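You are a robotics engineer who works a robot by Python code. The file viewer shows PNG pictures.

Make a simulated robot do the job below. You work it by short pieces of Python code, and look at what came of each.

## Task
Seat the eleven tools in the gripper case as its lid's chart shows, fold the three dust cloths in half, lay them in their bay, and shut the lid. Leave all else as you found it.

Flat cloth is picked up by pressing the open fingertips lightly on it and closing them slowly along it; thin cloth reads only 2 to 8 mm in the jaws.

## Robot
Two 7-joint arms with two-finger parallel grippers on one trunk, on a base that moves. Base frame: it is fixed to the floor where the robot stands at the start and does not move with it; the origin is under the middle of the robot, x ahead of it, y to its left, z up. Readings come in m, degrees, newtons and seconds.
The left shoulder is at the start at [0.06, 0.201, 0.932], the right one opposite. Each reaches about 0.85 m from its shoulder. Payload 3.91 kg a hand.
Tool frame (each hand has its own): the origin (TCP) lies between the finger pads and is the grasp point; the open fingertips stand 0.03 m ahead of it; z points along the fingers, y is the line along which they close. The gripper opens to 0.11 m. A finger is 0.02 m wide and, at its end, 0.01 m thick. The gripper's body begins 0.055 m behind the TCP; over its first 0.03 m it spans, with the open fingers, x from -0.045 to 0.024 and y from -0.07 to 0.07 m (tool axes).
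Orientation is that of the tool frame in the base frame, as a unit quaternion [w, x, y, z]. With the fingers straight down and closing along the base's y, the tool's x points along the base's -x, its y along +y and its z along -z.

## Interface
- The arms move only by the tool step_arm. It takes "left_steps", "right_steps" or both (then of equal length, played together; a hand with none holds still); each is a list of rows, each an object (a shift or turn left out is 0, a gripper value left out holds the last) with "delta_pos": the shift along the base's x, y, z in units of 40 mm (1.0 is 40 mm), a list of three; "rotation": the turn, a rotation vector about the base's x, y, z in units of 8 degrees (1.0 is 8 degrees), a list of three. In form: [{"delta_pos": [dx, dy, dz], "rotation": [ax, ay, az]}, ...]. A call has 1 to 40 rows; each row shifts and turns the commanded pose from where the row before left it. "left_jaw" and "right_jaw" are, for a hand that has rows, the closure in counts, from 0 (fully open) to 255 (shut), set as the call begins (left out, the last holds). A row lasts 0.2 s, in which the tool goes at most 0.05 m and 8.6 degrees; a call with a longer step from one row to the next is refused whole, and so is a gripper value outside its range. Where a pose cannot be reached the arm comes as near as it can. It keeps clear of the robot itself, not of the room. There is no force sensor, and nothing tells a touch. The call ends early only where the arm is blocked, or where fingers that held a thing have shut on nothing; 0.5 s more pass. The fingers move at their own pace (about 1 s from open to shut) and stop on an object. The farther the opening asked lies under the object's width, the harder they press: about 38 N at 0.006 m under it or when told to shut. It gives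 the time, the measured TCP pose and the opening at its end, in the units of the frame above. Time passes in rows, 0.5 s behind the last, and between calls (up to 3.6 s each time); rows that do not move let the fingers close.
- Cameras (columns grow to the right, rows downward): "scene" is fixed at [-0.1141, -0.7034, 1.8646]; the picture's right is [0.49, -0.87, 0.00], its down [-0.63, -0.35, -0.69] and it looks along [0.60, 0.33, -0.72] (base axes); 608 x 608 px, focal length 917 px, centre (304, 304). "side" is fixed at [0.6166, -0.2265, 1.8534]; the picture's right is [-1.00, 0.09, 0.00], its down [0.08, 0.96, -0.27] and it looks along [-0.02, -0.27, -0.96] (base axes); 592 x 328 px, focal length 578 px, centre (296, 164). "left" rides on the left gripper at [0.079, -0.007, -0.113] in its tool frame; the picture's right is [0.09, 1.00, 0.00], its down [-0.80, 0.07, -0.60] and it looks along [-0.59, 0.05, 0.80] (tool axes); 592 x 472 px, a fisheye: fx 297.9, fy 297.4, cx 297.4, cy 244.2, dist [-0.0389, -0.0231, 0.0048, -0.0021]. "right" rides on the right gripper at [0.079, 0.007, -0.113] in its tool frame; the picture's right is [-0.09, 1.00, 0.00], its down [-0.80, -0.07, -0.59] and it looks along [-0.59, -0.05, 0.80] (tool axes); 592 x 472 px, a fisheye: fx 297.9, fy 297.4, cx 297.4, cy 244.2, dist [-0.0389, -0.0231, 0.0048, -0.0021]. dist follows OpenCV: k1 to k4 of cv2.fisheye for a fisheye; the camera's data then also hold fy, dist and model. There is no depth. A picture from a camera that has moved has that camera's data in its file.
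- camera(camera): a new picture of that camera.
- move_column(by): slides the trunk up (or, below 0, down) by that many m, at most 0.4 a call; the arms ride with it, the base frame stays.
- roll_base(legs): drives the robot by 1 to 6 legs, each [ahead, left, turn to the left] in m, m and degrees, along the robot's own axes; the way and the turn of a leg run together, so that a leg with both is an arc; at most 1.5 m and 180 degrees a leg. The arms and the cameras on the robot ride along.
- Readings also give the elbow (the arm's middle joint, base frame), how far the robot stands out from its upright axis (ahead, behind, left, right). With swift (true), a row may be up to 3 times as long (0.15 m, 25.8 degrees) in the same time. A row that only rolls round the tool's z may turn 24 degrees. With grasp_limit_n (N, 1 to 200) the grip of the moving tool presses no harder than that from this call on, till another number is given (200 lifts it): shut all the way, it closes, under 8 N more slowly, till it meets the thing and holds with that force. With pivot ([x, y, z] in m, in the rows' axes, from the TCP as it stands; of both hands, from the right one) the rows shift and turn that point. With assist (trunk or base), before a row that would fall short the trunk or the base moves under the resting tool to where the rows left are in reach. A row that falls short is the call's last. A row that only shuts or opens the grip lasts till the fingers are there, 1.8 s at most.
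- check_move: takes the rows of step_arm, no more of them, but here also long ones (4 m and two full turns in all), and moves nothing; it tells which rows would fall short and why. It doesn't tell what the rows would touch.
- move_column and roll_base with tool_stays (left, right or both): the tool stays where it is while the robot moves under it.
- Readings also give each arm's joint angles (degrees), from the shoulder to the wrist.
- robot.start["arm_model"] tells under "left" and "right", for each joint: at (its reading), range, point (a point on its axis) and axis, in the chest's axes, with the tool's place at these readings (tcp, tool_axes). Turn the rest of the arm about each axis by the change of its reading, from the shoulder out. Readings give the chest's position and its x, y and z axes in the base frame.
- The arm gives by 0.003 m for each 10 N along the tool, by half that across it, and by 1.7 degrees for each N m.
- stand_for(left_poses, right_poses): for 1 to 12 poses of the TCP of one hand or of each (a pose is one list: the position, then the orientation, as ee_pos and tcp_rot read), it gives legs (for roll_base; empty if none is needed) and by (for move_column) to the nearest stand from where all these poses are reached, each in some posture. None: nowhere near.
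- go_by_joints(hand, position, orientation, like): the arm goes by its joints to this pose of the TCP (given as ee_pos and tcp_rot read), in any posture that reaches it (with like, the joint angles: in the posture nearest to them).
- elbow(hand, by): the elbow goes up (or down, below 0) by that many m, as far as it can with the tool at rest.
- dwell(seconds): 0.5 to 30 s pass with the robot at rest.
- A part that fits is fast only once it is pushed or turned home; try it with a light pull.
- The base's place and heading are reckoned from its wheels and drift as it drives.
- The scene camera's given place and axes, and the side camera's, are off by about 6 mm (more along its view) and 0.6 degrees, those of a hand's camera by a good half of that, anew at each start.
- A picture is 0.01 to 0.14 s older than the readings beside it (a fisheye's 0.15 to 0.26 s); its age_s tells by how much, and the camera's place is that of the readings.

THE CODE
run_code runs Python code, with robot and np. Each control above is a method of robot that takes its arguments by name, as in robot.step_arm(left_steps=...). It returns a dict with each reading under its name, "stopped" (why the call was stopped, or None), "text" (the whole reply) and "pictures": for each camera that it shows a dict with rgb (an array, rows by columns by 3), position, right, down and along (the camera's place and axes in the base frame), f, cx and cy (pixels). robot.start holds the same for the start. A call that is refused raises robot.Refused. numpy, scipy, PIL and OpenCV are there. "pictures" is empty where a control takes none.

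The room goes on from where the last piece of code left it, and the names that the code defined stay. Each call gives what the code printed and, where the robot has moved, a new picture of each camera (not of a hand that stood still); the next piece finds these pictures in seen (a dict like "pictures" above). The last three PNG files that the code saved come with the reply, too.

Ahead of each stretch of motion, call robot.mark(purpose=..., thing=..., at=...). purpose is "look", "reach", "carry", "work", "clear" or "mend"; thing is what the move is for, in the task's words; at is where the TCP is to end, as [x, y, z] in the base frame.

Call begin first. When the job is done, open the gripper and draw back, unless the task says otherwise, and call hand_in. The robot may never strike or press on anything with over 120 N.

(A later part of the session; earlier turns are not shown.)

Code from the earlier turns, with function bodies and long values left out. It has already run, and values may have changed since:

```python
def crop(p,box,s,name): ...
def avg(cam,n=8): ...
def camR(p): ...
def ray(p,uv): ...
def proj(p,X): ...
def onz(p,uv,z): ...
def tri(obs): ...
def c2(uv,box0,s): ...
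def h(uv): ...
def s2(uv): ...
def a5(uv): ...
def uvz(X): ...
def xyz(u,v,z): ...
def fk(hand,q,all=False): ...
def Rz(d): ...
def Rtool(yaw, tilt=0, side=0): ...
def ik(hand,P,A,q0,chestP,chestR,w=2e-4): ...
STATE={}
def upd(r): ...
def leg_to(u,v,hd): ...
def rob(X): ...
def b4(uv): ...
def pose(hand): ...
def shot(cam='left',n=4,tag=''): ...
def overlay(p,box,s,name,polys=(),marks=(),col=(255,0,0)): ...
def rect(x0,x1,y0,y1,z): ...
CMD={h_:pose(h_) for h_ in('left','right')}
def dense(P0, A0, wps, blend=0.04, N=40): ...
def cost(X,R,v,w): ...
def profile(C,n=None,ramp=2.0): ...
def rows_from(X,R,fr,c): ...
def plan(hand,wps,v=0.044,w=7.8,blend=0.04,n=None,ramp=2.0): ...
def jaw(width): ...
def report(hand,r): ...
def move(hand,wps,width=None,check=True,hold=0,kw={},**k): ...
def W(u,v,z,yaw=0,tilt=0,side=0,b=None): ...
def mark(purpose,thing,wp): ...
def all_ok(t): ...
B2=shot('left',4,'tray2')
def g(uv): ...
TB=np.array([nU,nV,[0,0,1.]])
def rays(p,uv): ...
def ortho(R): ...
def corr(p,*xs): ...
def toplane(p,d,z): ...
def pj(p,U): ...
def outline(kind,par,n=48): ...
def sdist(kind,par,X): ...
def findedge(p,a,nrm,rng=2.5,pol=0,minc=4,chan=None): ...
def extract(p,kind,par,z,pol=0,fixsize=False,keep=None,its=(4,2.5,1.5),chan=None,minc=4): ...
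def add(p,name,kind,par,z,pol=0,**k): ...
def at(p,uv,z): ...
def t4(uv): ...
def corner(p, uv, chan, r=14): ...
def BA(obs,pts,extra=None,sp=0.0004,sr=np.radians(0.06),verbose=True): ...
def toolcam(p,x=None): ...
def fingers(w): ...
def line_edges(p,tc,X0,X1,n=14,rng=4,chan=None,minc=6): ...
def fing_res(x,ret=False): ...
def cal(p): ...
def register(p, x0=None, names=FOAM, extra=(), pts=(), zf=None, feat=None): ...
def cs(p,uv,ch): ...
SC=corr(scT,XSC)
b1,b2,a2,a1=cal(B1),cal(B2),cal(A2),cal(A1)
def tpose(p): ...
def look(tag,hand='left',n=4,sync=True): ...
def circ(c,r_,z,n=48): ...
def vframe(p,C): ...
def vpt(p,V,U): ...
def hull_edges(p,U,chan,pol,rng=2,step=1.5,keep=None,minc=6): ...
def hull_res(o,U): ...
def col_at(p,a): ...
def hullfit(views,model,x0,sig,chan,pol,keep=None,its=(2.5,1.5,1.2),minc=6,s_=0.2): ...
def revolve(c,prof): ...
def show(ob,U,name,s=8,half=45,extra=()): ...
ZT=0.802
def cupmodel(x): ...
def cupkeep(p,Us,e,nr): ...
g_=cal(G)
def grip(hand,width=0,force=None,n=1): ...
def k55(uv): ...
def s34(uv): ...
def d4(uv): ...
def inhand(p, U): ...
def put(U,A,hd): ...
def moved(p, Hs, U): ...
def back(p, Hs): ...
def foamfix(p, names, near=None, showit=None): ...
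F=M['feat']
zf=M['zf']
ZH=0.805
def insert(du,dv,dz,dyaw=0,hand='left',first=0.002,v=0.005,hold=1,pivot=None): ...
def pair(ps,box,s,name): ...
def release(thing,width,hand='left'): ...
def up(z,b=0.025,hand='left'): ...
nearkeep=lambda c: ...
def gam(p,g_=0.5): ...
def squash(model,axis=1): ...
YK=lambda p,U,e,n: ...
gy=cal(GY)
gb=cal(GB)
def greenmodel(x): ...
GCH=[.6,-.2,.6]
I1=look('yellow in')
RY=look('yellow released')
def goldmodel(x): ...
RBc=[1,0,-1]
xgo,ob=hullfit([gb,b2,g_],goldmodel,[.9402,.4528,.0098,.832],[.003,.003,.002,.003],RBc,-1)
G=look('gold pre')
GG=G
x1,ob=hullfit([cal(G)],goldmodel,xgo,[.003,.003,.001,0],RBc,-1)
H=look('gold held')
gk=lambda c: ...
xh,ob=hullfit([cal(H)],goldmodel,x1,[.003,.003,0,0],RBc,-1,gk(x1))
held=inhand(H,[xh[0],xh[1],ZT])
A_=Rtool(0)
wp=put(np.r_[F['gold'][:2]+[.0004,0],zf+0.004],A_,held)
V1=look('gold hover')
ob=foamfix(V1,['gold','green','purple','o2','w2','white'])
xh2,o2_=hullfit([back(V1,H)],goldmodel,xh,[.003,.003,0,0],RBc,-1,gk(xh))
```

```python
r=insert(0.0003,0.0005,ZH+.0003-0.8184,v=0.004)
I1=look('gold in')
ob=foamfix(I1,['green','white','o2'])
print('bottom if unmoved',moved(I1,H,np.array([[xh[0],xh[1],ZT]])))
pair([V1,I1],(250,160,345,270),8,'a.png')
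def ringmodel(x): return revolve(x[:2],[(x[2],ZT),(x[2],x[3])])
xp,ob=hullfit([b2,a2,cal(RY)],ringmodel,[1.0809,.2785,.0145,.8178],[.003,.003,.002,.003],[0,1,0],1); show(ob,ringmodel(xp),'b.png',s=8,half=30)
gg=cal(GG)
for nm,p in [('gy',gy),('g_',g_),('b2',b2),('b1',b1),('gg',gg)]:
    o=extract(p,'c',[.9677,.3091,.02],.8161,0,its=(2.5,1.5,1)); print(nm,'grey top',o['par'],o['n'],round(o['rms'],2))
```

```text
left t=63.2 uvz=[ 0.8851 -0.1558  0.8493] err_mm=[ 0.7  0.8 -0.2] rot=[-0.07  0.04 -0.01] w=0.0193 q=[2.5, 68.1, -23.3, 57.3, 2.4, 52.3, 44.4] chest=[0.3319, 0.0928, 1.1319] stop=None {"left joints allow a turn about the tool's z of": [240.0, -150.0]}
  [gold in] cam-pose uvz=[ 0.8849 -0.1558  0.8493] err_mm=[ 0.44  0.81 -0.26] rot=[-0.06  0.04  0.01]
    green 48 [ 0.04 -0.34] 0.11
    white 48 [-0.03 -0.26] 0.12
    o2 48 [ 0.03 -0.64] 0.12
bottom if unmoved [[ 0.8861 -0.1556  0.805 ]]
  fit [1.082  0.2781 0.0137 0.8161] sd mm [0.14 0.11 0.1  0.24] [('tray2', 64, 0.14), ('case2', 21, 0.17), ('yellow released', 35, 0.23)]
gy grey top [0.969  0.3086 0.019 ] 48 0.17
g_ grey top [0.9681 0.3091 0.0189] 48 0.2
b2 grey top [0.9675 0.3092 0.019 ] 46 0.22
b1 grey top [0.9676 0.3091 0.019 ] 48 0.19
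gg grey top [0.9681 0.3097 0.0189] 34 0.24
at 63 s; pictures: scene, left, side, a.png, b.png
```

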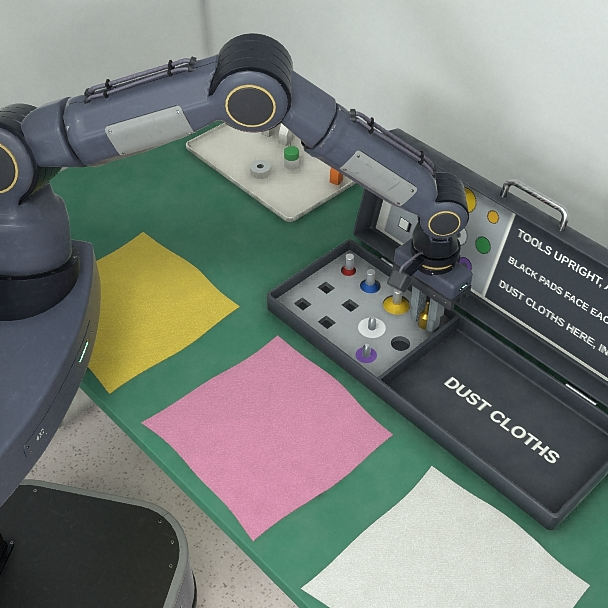

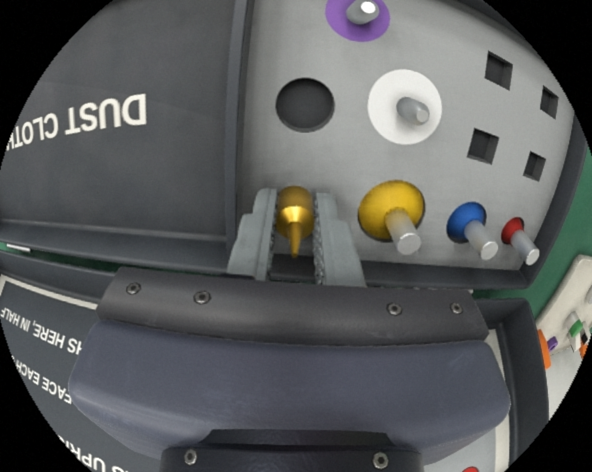

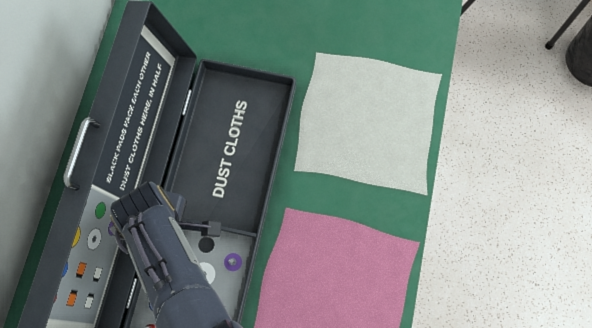

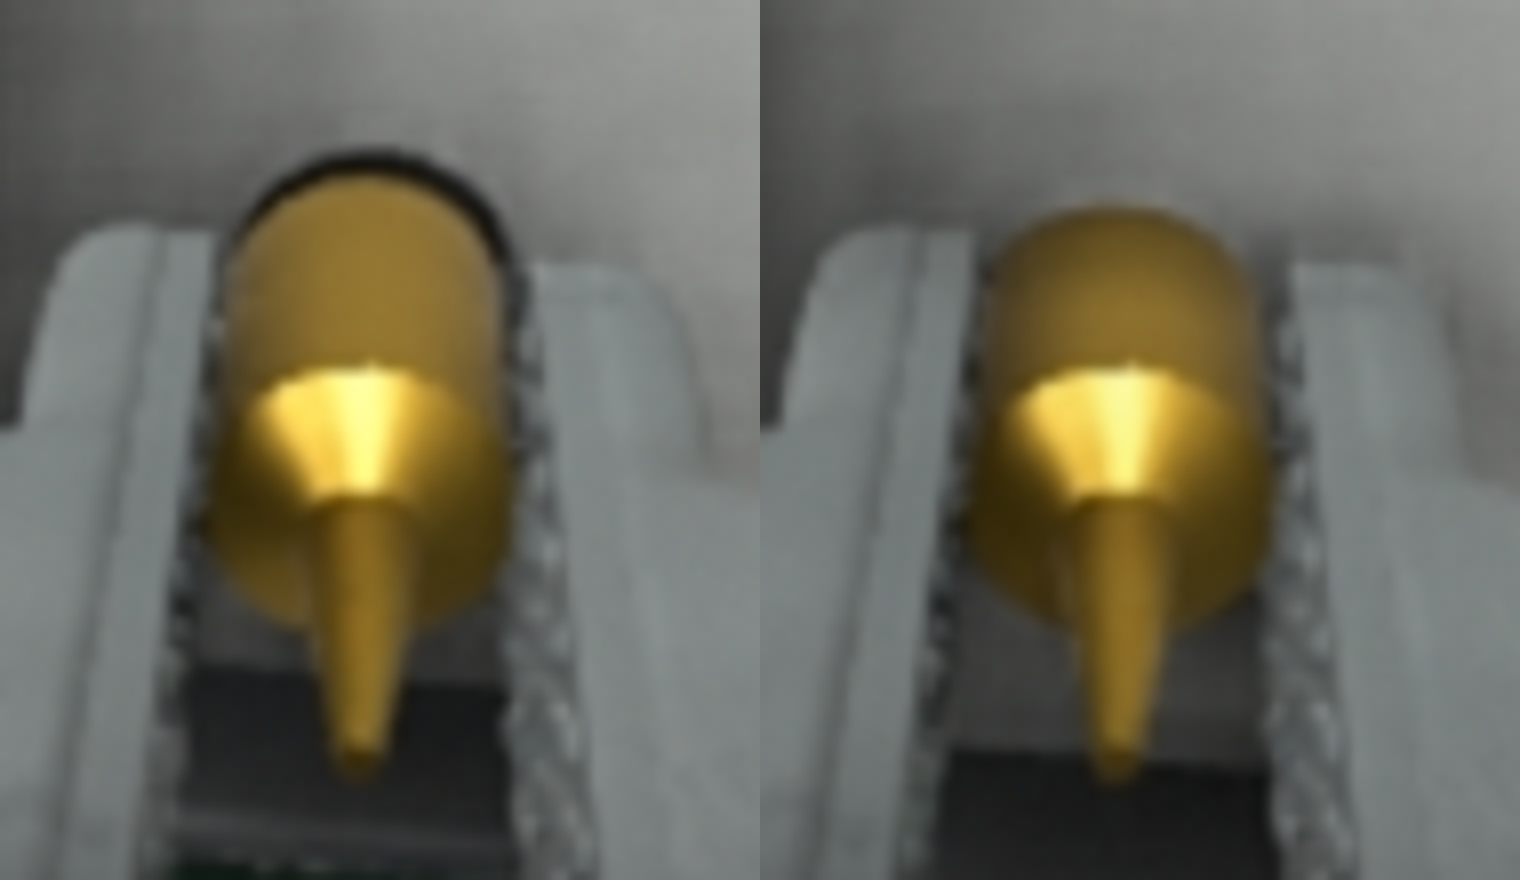

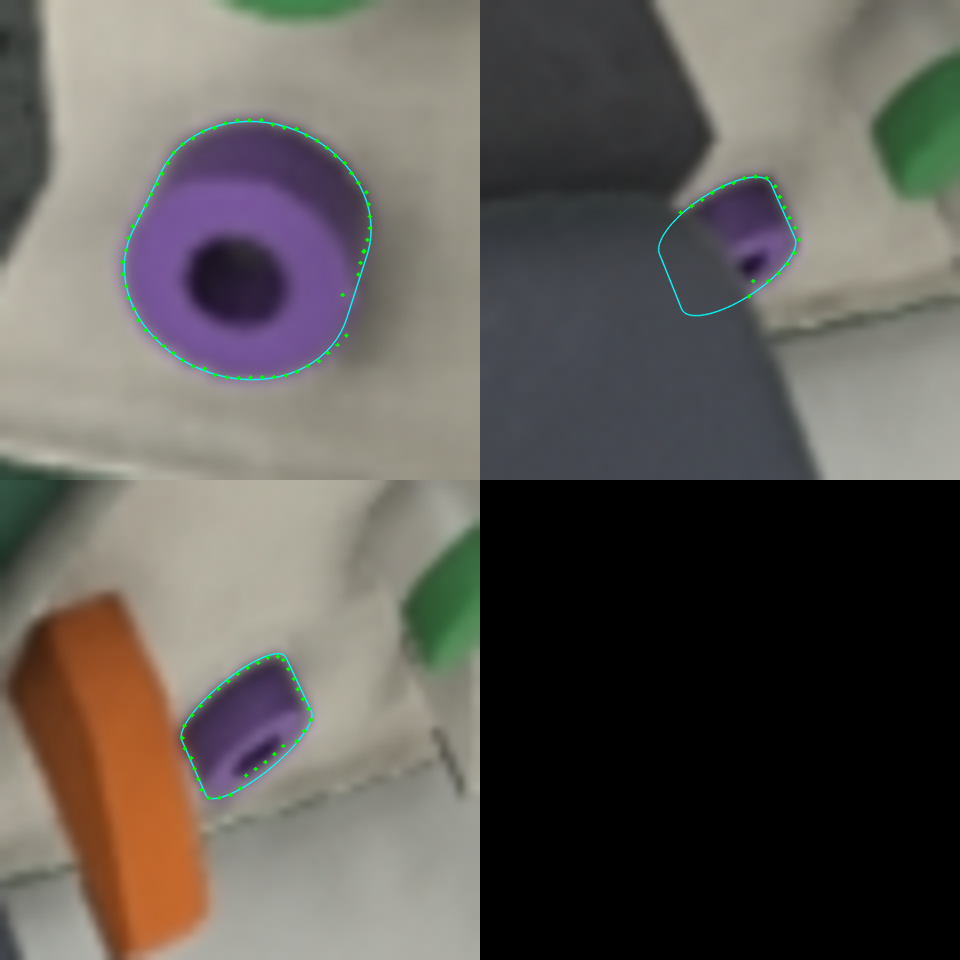

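```python
def release_up(thing,width,z,hand='left'):
    wp=up(z,hand=hand); mark('clear',thing,wp)
    rows=[{'delta_pos':[0,0,0]}]+plan(hand,[wp],v=0.03)
    r=upd(robot.step_arm(**{hand+'_steps':rows,hand+'_jaw':jaw(width)})); CMD[hand]=(wp[0],wp[1]); report(hand,r)
    if r['stopped']: raise RuntimeError(r['stopped'])
release_up('brass nozzle',0.029,0.905); U1=look('gold released')
wp=W(0.968,0.3092,0.835,0); mark('reach','grey ring',wp)
r=move('left',[W(.885,.10,.905,0,b=.06),W(.968,.3092,.90,0,b=.025),wp],width=0.056,hold=2); G=look('grey pre')
p=cal(G)
for par in ([.968,.3092,.0062],[.968,.3092,.019]):
    o=extract(p,'c',par,.8161,1 if par[2]<.01 else 0,its=(2.5,1.5,1)); print(o['par'],o['n'],round(o['rms'],2))
overlay(p,(230,150,370,280),8,'a.png',[circ([.968,.3092],.0062,.8161),circ([.968,.3092],.019,.8161),circ([.968,.3092],.019,.802)])
crop(U1,(200,60,560,280),4,'b.png')
```

```text
left t=65.1 uvz=[ 0.8852 -0.1563  0.9053] err_mm=[ 0.3 -0.5  0.3] rot=[-0.03 -0.02 -0.02] w=0.0293 q=[0.0, 62.1, -24.0, 58.8, 1.7, 57.1, 44.7] chest=[0.3319, 0.0929, 1.1319] stop=None {"left joints allow a turn about the tool's z of": [240.0, -150.0]}
  [gold released] cam-pose uvz=[ 0.8848 -0.1564  0.9053] err_mm=[-0.09 -0.58  0.28] rot=[ 0.05 -0.01 -0.01]
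left t=69.1 uvz=[0.9686 0.3097 0.8351] err_mm=[0.6 0.5 0.1] rot=[ 0.02  0.11 -0.11] w=0.0563 q=[53.2, 44.8, -17.3, 82.0, 5.6, 36.4, -11.0] chest=[0.3327, 0.0941, 1.1319] stop=None {"left joints allow a turn about the tool's z of": [200.0, -220.0]}
  [grey pre] cam-pose uvz=[0.9684 0.3096 0.835 ] err_mm=[ 0.44  0.43 -0.01] rot=[ 0.08  0.08 -0.09]
[0.9681 0.3093 0.0064] 48 0.17
[0.968  0.3092 0.019 ] 41 0.24
at 69 s; pictures: scene, left, side, a.png, b.png
```

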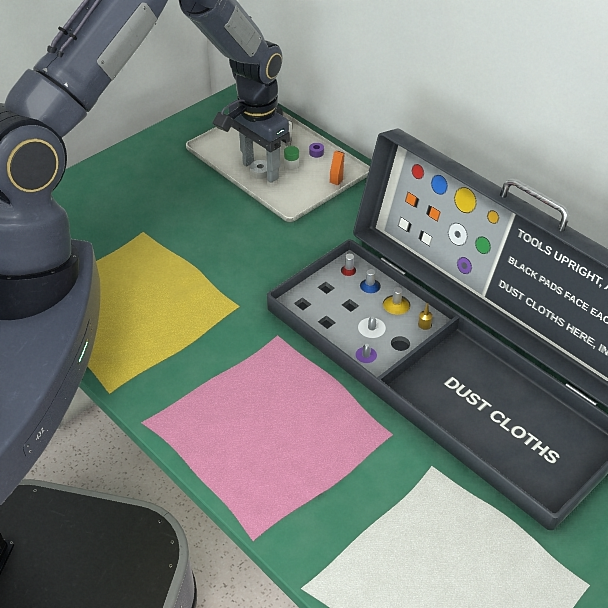

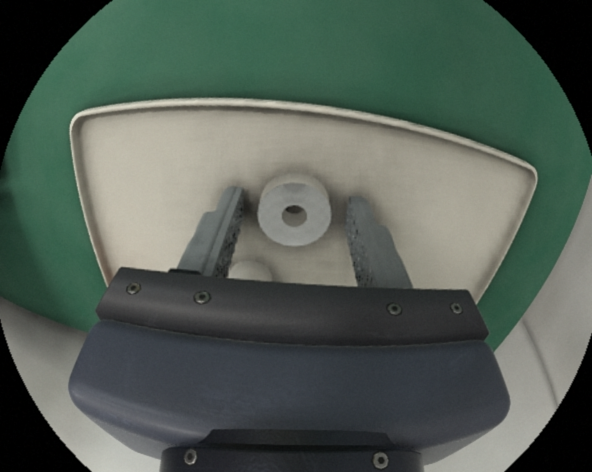

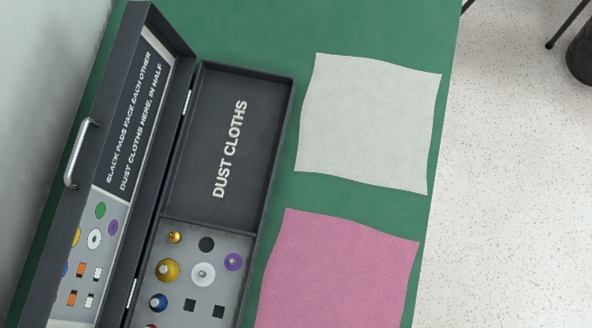

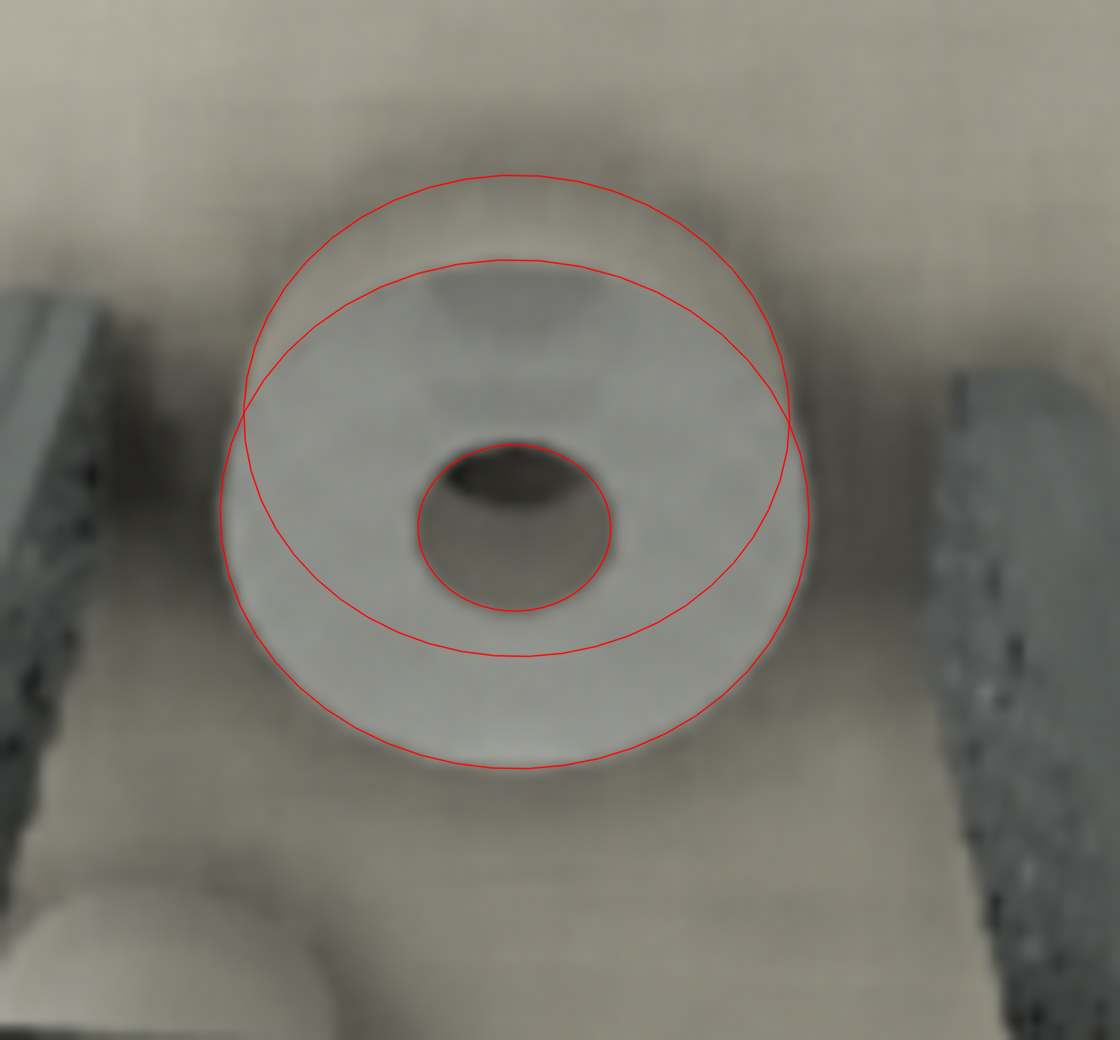

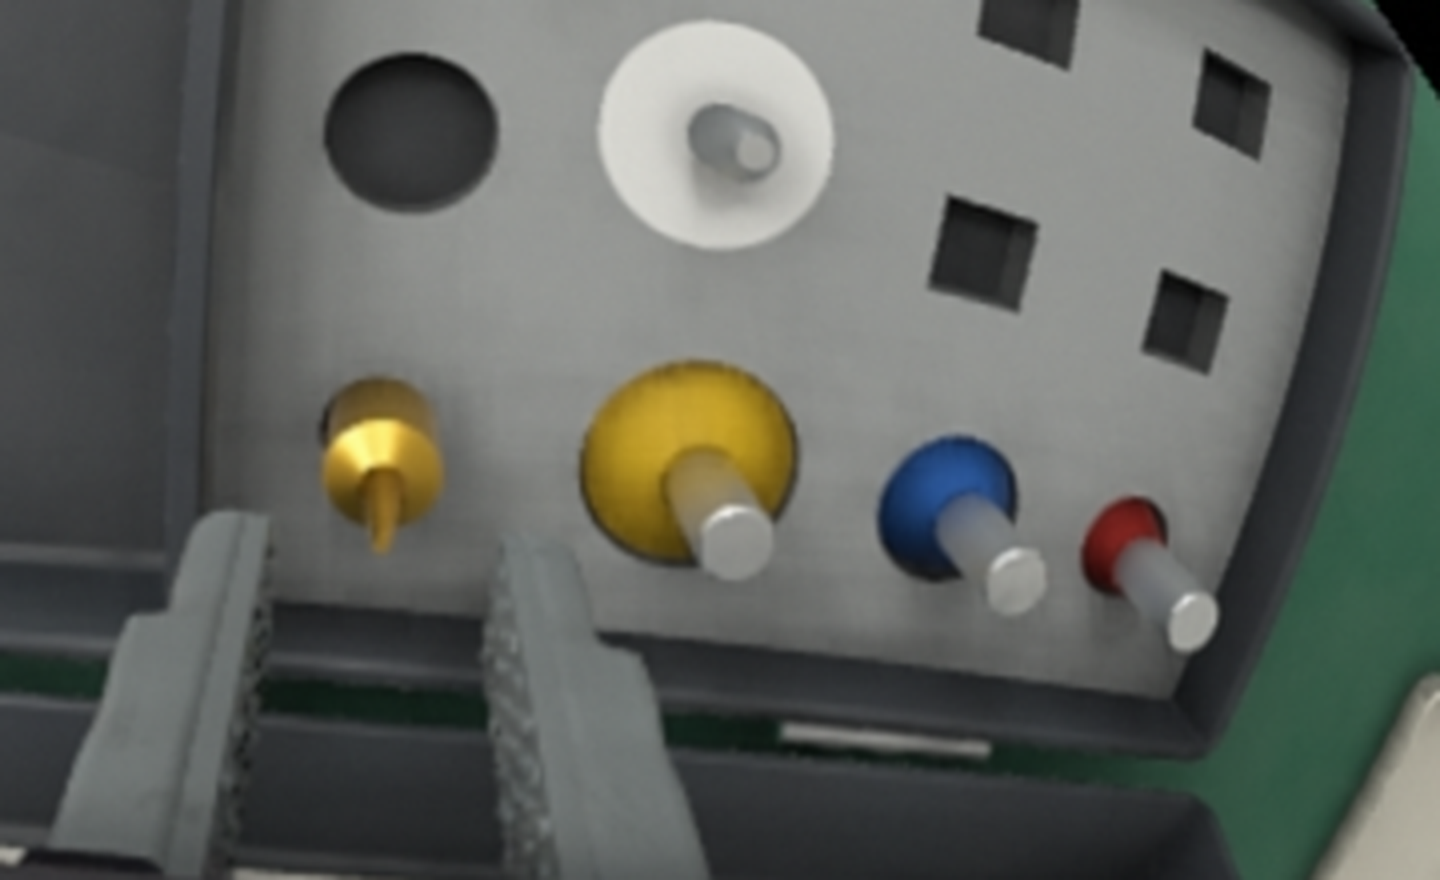

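```python
GR=G
r=grip('left',0,12); H=look('grey held')
o=extract(cal(H),'c',[.9681,.3095,.0064],.8161,1,its=(2.5,1.5,1)); print(o['par'],o['n']); xh=o['par']
held=inhand(H,[xh[0],xh[1],ZT]); print('held',held)
assert 0.035<STATE['left_gripper_width']<0.04 and abs(held[1])<.0007
A_=Rtool(0); wp=put(np.r_[F['white'][:2]+[.0002,0],0.840],A_,held); mark('carry','grey ring',put(np.r_[F['white'][:2],zf],A_,held))
r=move('left',[up(.895),W(.84,.12,.90,0,b=.06),(np.r_[wp[0][:2],.895],A_,.015),wp],hold=2)
V1=look('grey hover')
ob=foamfix(V1,['green','purple','o2','w2','o1','w1'])
o=extract(back(V1,H),'c',xh,.8161,0,its=(2,1.2,1)); xh2=o['par']; print(xh2,o['n'],o['rms'])
print('bottom',moved(V1,H,np.array([[xh[0],xh[1],ZT],[xh2[0],xh2[1],ZT]])),'peg',F['white'])
overlay(cal(V1),(230,130,370,270),8,'a.png',[circ(F['white'],F['white'][2],zf),circ(F['white'],.0055,zf),circ(F['white'],.003,.836),moved(V1,H,circ(xh,xh[2],.8161)@TB.T)@TB])
```

```text
left t=71.1 uvz=[0.9678 0.3091 0.8352] err_mm=[-0.6 -0.5  0.2] rot=[-0.02 -0.29 -0.01] w=0.0367 q=[53.0, 44.6, -17.4, 82.4, 5.5, 35.9, -10.9] chest=[0.3327, 0.0941, 1.1319] stop=None {"left joints allow a turn about the tool's z of": [200.0, -220.0]}
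  [grey held] cam-pose uvz=[0.9677 0.309  0.8353] err_mm=[-0.77 -0.58  0.31] rot=[ 0.15 -0.21  0.02]
[0.9682 0.3092 0.0064] 48
held [-0.0004  0.      0.0333]
left t=75.0 uvz=[ 0.8229 -0.1028  0.8728] err_mm=[ 1.   0.7 -0.5] rot=[-0.11  0.02  0.01] w=0.0367 q=[-4.6, 56.1, -26.2, 82.9, 2.9, 40.2, 44.5] chest=[0.3319, 0.093, 1.1319] stop=None {"left joints allow a turn about the tool's z of": [260.0, -160.0]}
  [grey hover] cam-pose uvz=[ 0.8228 -0.1029  0.8728] err_mm=[ 0.85  0.69 -0.49] rot=[-0.02  0.05 -0.01]
    green 47 [0.89 0.63] 0.17
    purple 48 [0.96 0.85] 0.1
    o2 48 [0.99 0.84] 0.19
    w2 48 [1.01 0.92] 0.14
    o1 48 [1.06 0.84] 0.16
    w1 48 [1.02 1.02] 0.13
[0.9681 0.3092 0.0064] 46 0.17681918027789909
bottom [[ 0.8232 -0.1028  0.8395]
 [ 0.8231 -0.1028  0.8395]] peg [ 0.8221 -0.1035  0.0211]
at 75 s; pictures: scene, left, side, a.png
```

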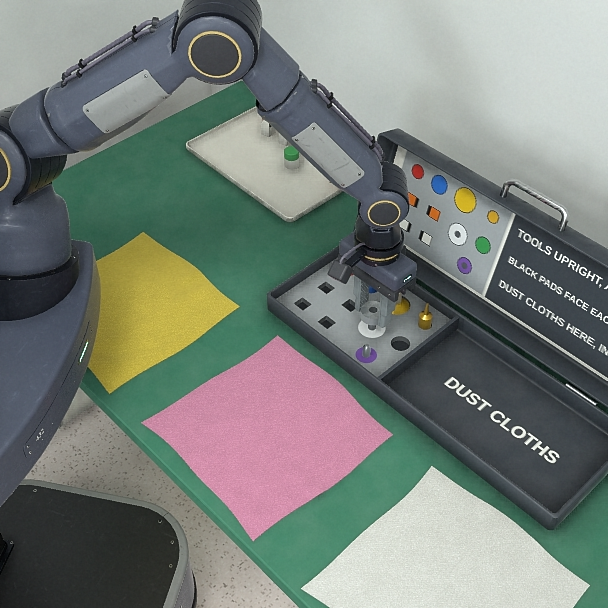

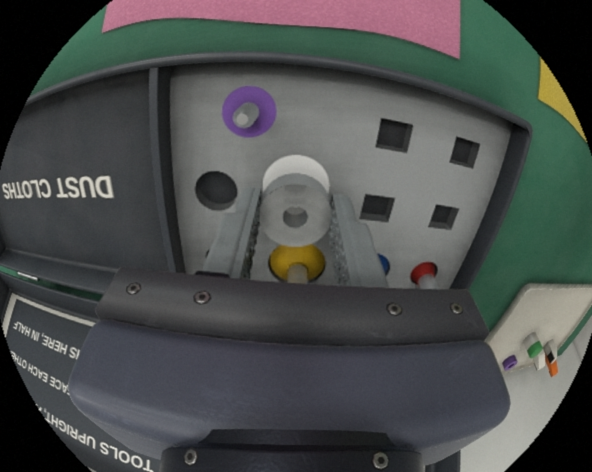

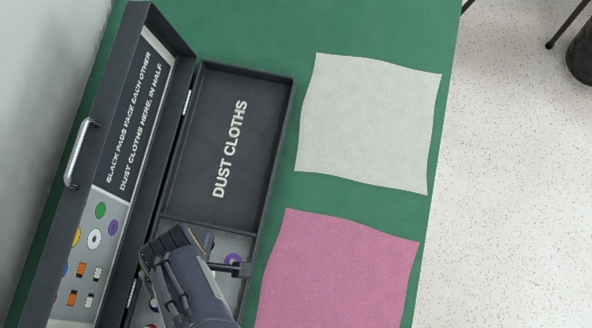

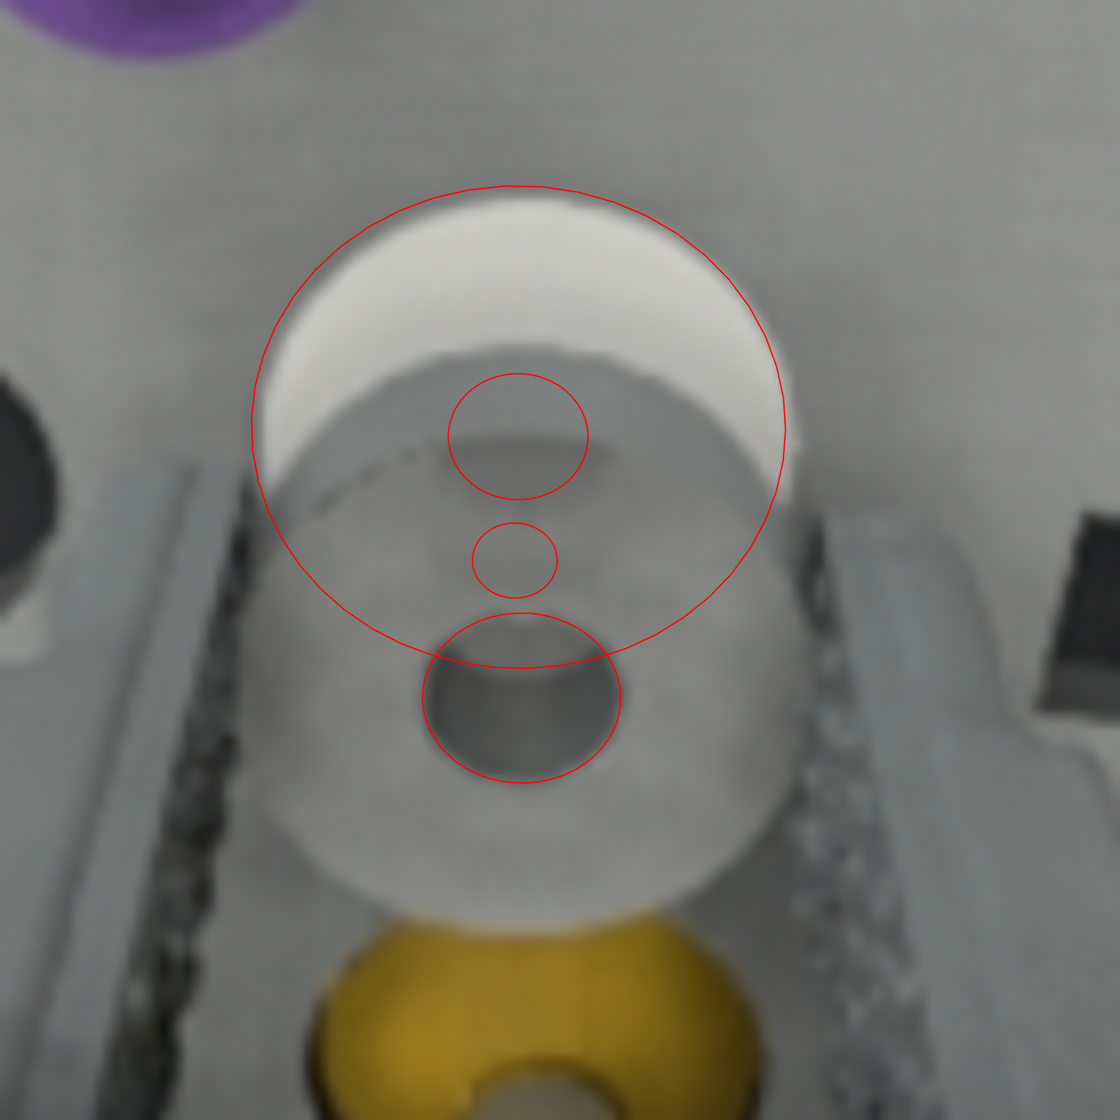

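```python
r=insert(-0.0002,-0.0001,zf+.0004-0.8395,v=0.005)
I1=look('grey in')
ob=foamfix(I1,['green','purple','o2'])
print('bottom if unmoved',moved(I1,H,np.array([[xh[0],xh[1],ZT]])))
pair([V1,I1],(245,150,345,260),7.5,'a.png')
crop(B2,(270,190,400,300),11,'b.png')
```

```text
left t=76.8 uvz=[ 0.8225 -0.1035  0.8481] err_mm=[-0.1 -0.5 -0. ] rot=[ 0.   -0.05  0.02] w=0.0367 q=[-3.2, 59.2, -25.5, 82.0, 3.4, 37.8, 44.3] chest=[0.3319, 0.093, 1.1319] stop=None {"left joints allow a turn about the tool's z of": [260.0, -160.0]}
  [grey in] cam-pose uvz=[ 0.8223 -0.1035  0.8479] err_mm=[-0.24 -0.53 -0.25] rot=[0.01 0.01 0.  ]
    green 42 [-0.46 -0.46] 0.13
    purple 48 [-0.16 -0.39] 0.14
    o2 42 [-0.31 -0.7 ] 0.21
bottom if unmoved [[ 0.8227 -0.1035  0.8146]]
at 77 s; pictures: scene, left, side, a.png, b.png
```

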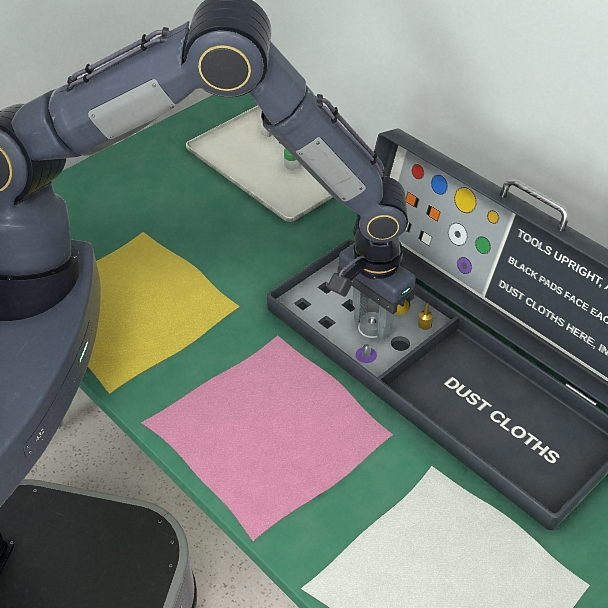

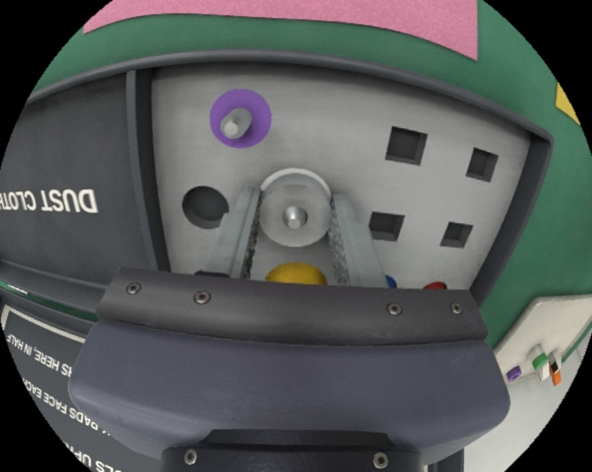

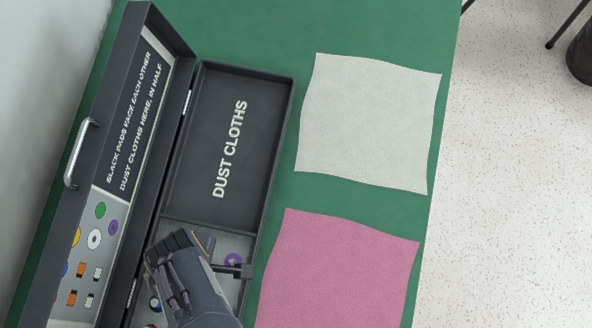

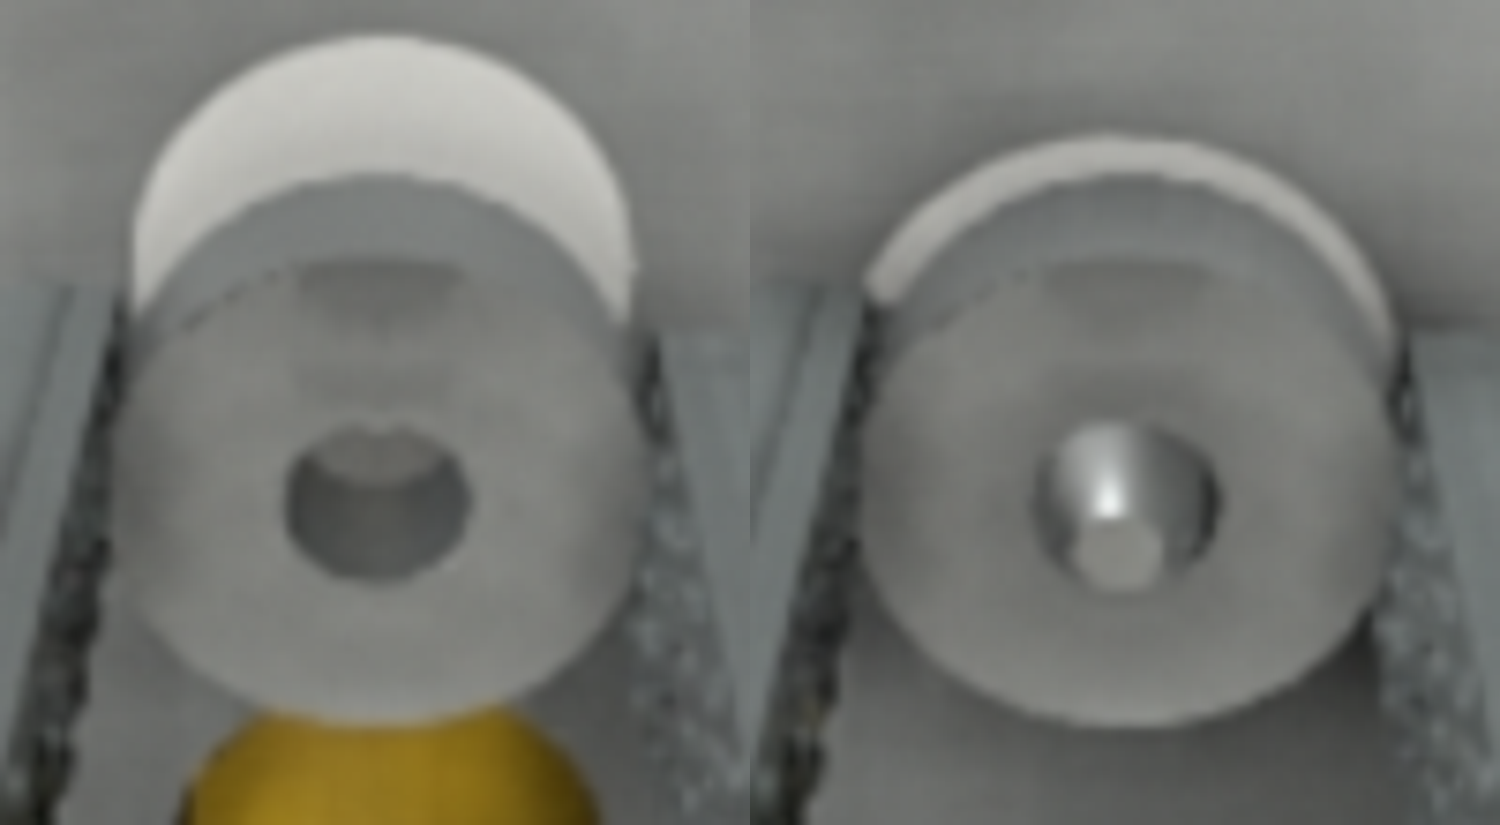

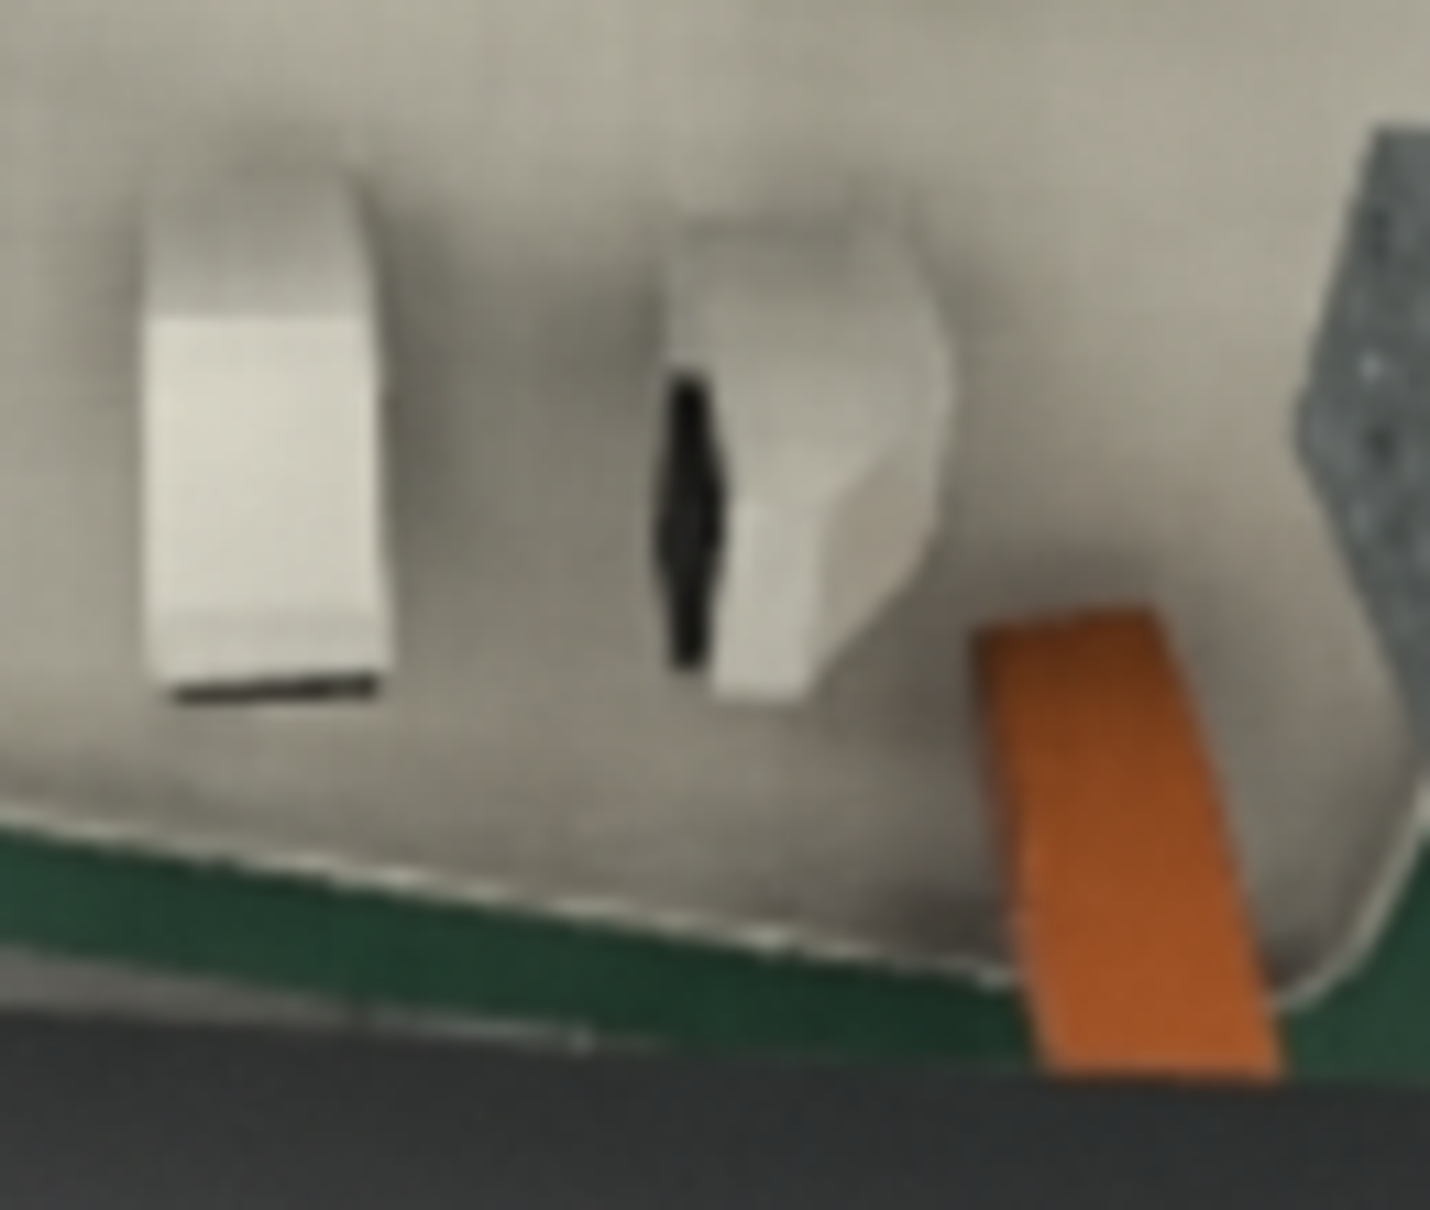

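```python
release_up('grey ring',0.048,0.89); U1=look('grey released')
wp=W(1.024,0.2846,0.846,0); mark('reach','green-capped tool',wp)
r=move('left',[W(.86,.12,.905,0,b=.06),W(1.024,.2846,.90,0,b=.025),wp],width=0.046,hold=2); G=look('green pre'); GN=G
p=cal(G)
x1,ob=hullfit([p],greenmodel,[1.024,.2846,.0139,.8222,.835],[.003,.003,.001,.001,.001],GCH,1); show(ob,greenmodel(x1),'a.png',s=8,half=60,extra=[circ(x1,x1[2],ZT)@TB.T])
x2,ob=hullfit([p,b2,b1,a2,cal(GG),cal(U1)],greenmodel,x1,[.003,.003,.001,.003,.003],GCH,1)
```

```text
left t=78.4 uvz=[ 0.8225 -0.1033  0.8901] err_mm=[0.2 0.2 0.1] rot=[-0.01 -0.06  0.01] w=0.0477 q=[-5.7, 54.1, -26.8, 83.3, 2.6, 42.1, 44.8] chest=[0.3318, 0.0931, 1.1319] stop=None {"left joints allow a turn about the tool's z of": [260.0, -160.0]}
  [grey released] cam-pose uvz=[ 0.8222 -0.1035  0.89  ] err_mm=[-0.09  0.01  0.01] rot=[ 0.04 -0.   -0.03]
left t=82.3 uvz=[1.0247 0.2851 0.8457] err_mm=[ 0.7  0.5 -0.3] rot=[0.02 0.11 0.01] w=0.0477 q=[50.5, 50.2, -18.7, 67.1, 6.3, 46.6, -7.4] chest=[0.3328, 0.094, 1.1319] stop=None {"left joints allow a turn about the tool's z of": [190.0, -200.0]}
  [green pre] cam-pose uvz=[1.0244 0.285  0.8456] err_mm=[ 0.41  0.41 -0.39] rot=[-0.    0.13 -0.  ]
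  fit [1.0243 0.2845 0.0138 0.8218 0.8355] sd mm [0.55 0.07 0.13 0.99 0.91] [('green pre', 121, 0.16)]
  fit [1.0239 0.2846 0.0137 0.8218 0.8358] sd mm [0.09 0.05 0.06 0.15 0.17] [('green pre', 117, 0.34), ('tray2', 78, 0.31), ('tray1', 62, 0.17), ('case2', 38, 0.31), ('gold pre', 66, 0.41), ('grey released', 32, 1.17)]
at 82 s; pictures: scene, left, side, a.png
```

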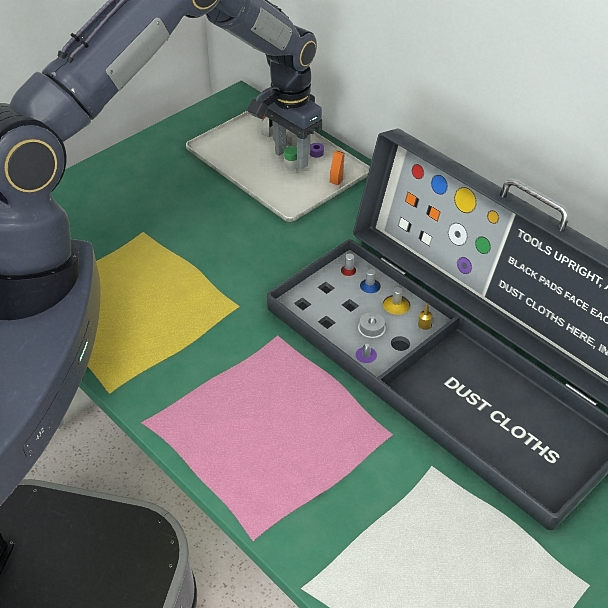

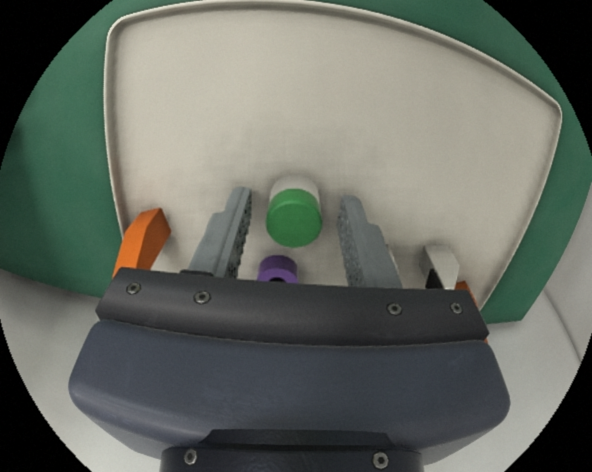

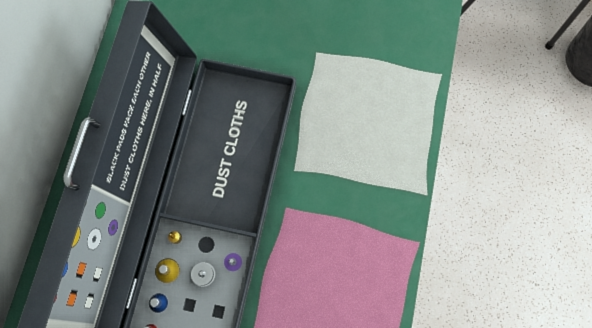

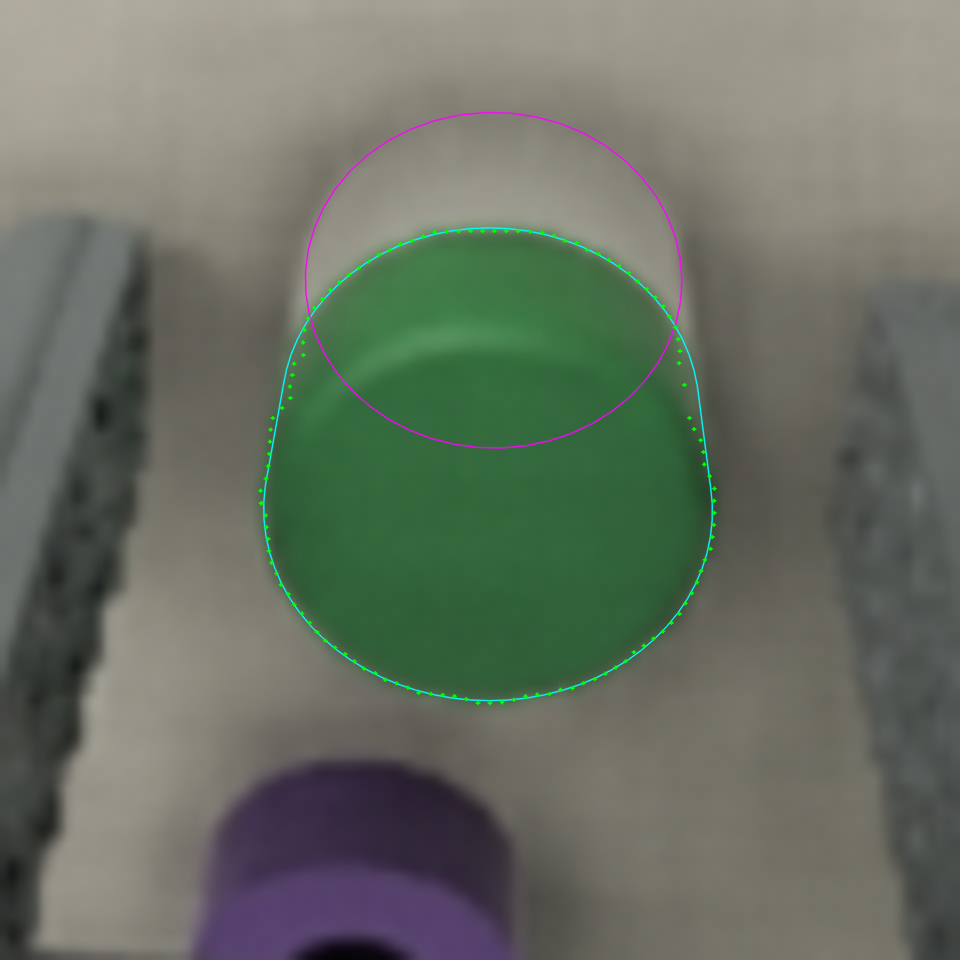

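```python
r=grip('left',0,12); H=look('green held')
gk=lambda c,w=.011:(lambda p,U,e,n:(np.abs(U[:,1]-c[1])<w))
xh,ob=hullfit([cal(H)],greenmodel,np.r_[x1[:3],.8218,.8357],[.003,.003,0,0,0],GCH,1,gk(x1))
held=inhand(H,[xh[0],xh[1],ZT]); print('held',held)
assert 0.025<STATE['left_gripper_width']<0.03 and abs(held[1])<.0007
A_=Rtool(-90); wp=put(np.r_[F['green'][:2],zf+.004],A_,held); mark('carry','green-capped tool',put(np.r_[F['green'][:2],ZH],A_,held))
r=move('left',[up(.905),W(.835,.12,.905,-55,b=.06),(np.r_[wp[0][:2],.90],A_,.018),wp],hold=2)
V1=look('green hover')
ob=foamfix(V1,['green','purple','o2','w2','o1','w1','white'])
xh2,o2_=hullfit([back(V1,H)],greenmodel,xh,[.003,.003,0,0,0],GCH,1,gk(xh))
print('bottom',moved(V1,H,np.array([[xh[0],xh[1],ZT],[xh2[0],xh2[1],ZT]])),'hole',F['green'])
overlay(cal(V1),(230,130,370,270),8,'a.png',[circ(F['green'],F['green'][2],zf),moved(V1,H,circ(xh,xh[2],ZT+.001)@TB.T)@TB])
```

```text
left t=84.5 uvz=[1.0247 0.285  0.8464] err_mm=[0.3 0.  0.8] rot=[0.01 0.21 0.01] w=0.0274 q=[50.6, 50.2, -18.6, 67.0, 6.4, 46.9, -7.5] chest=[0.3328, 0.094, 1.1319] stop=None {"left joints allow a turn about the tool's z of": [190.0, -200.0]}
  [green held] cam-pose uvz=[1.0245 0.2849 0.8464] err_mm=[ 0.09 -0.08  0.79] rot=[-0.09  0.15 -0.02]
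  fit [1.025  0.2849 0.0138 0.8218 0.8357] sd mm [0.05 0.08 0.   0.   0.  ] [('green held', 64, 0.08)]
held [-0.0007  0.0001  0.0444]
left t=89.3 uvz=[ 0.8297 -0.155   0.8621] err_mm=[ 0.3 -0.4 -0.7] rot=[-0.25  0.53  0.09] w=0.0274 q=[6.6, 60.6, -4.2, 70.4, -21.2, 47.8, -27.7] chest=[0.332, 0.0929, 1.1319] stop=None {"left joints allow a turn about the tool's z of": [160.0, -240.0]}
  [green hover] cam-pose uvz=[ 0.8301 -0.1558  0.8623] err_mm=[ 0.66 -1.28 -0.54] rot=[-0.55  0.41  0.05]
    green 21 [ 0.88 -1.45] 0.26
    purple 44 [ 1.01 -1.64] 0.13
    o2 20 [ 1.05 -1.84] 0.14
    w2 22 [ 1.22 -1.28] 0.12
    white 27 [ 0.92 -1.95] 0.29
  fit [1.025  0.285  0.0138 0.8218 0.8357] sd mm [0.05 0.09 0.   0.   0.  ] [('green hover', 40, 0.11)]
bottom [[ 0.8298 -0.157   0.8179]
 [ 0.8298 -0.157   0.8179]] hole [ 0.8295 -0.1553  0.0144]
at 89 s; pictures: scene, left, side, a.png
```

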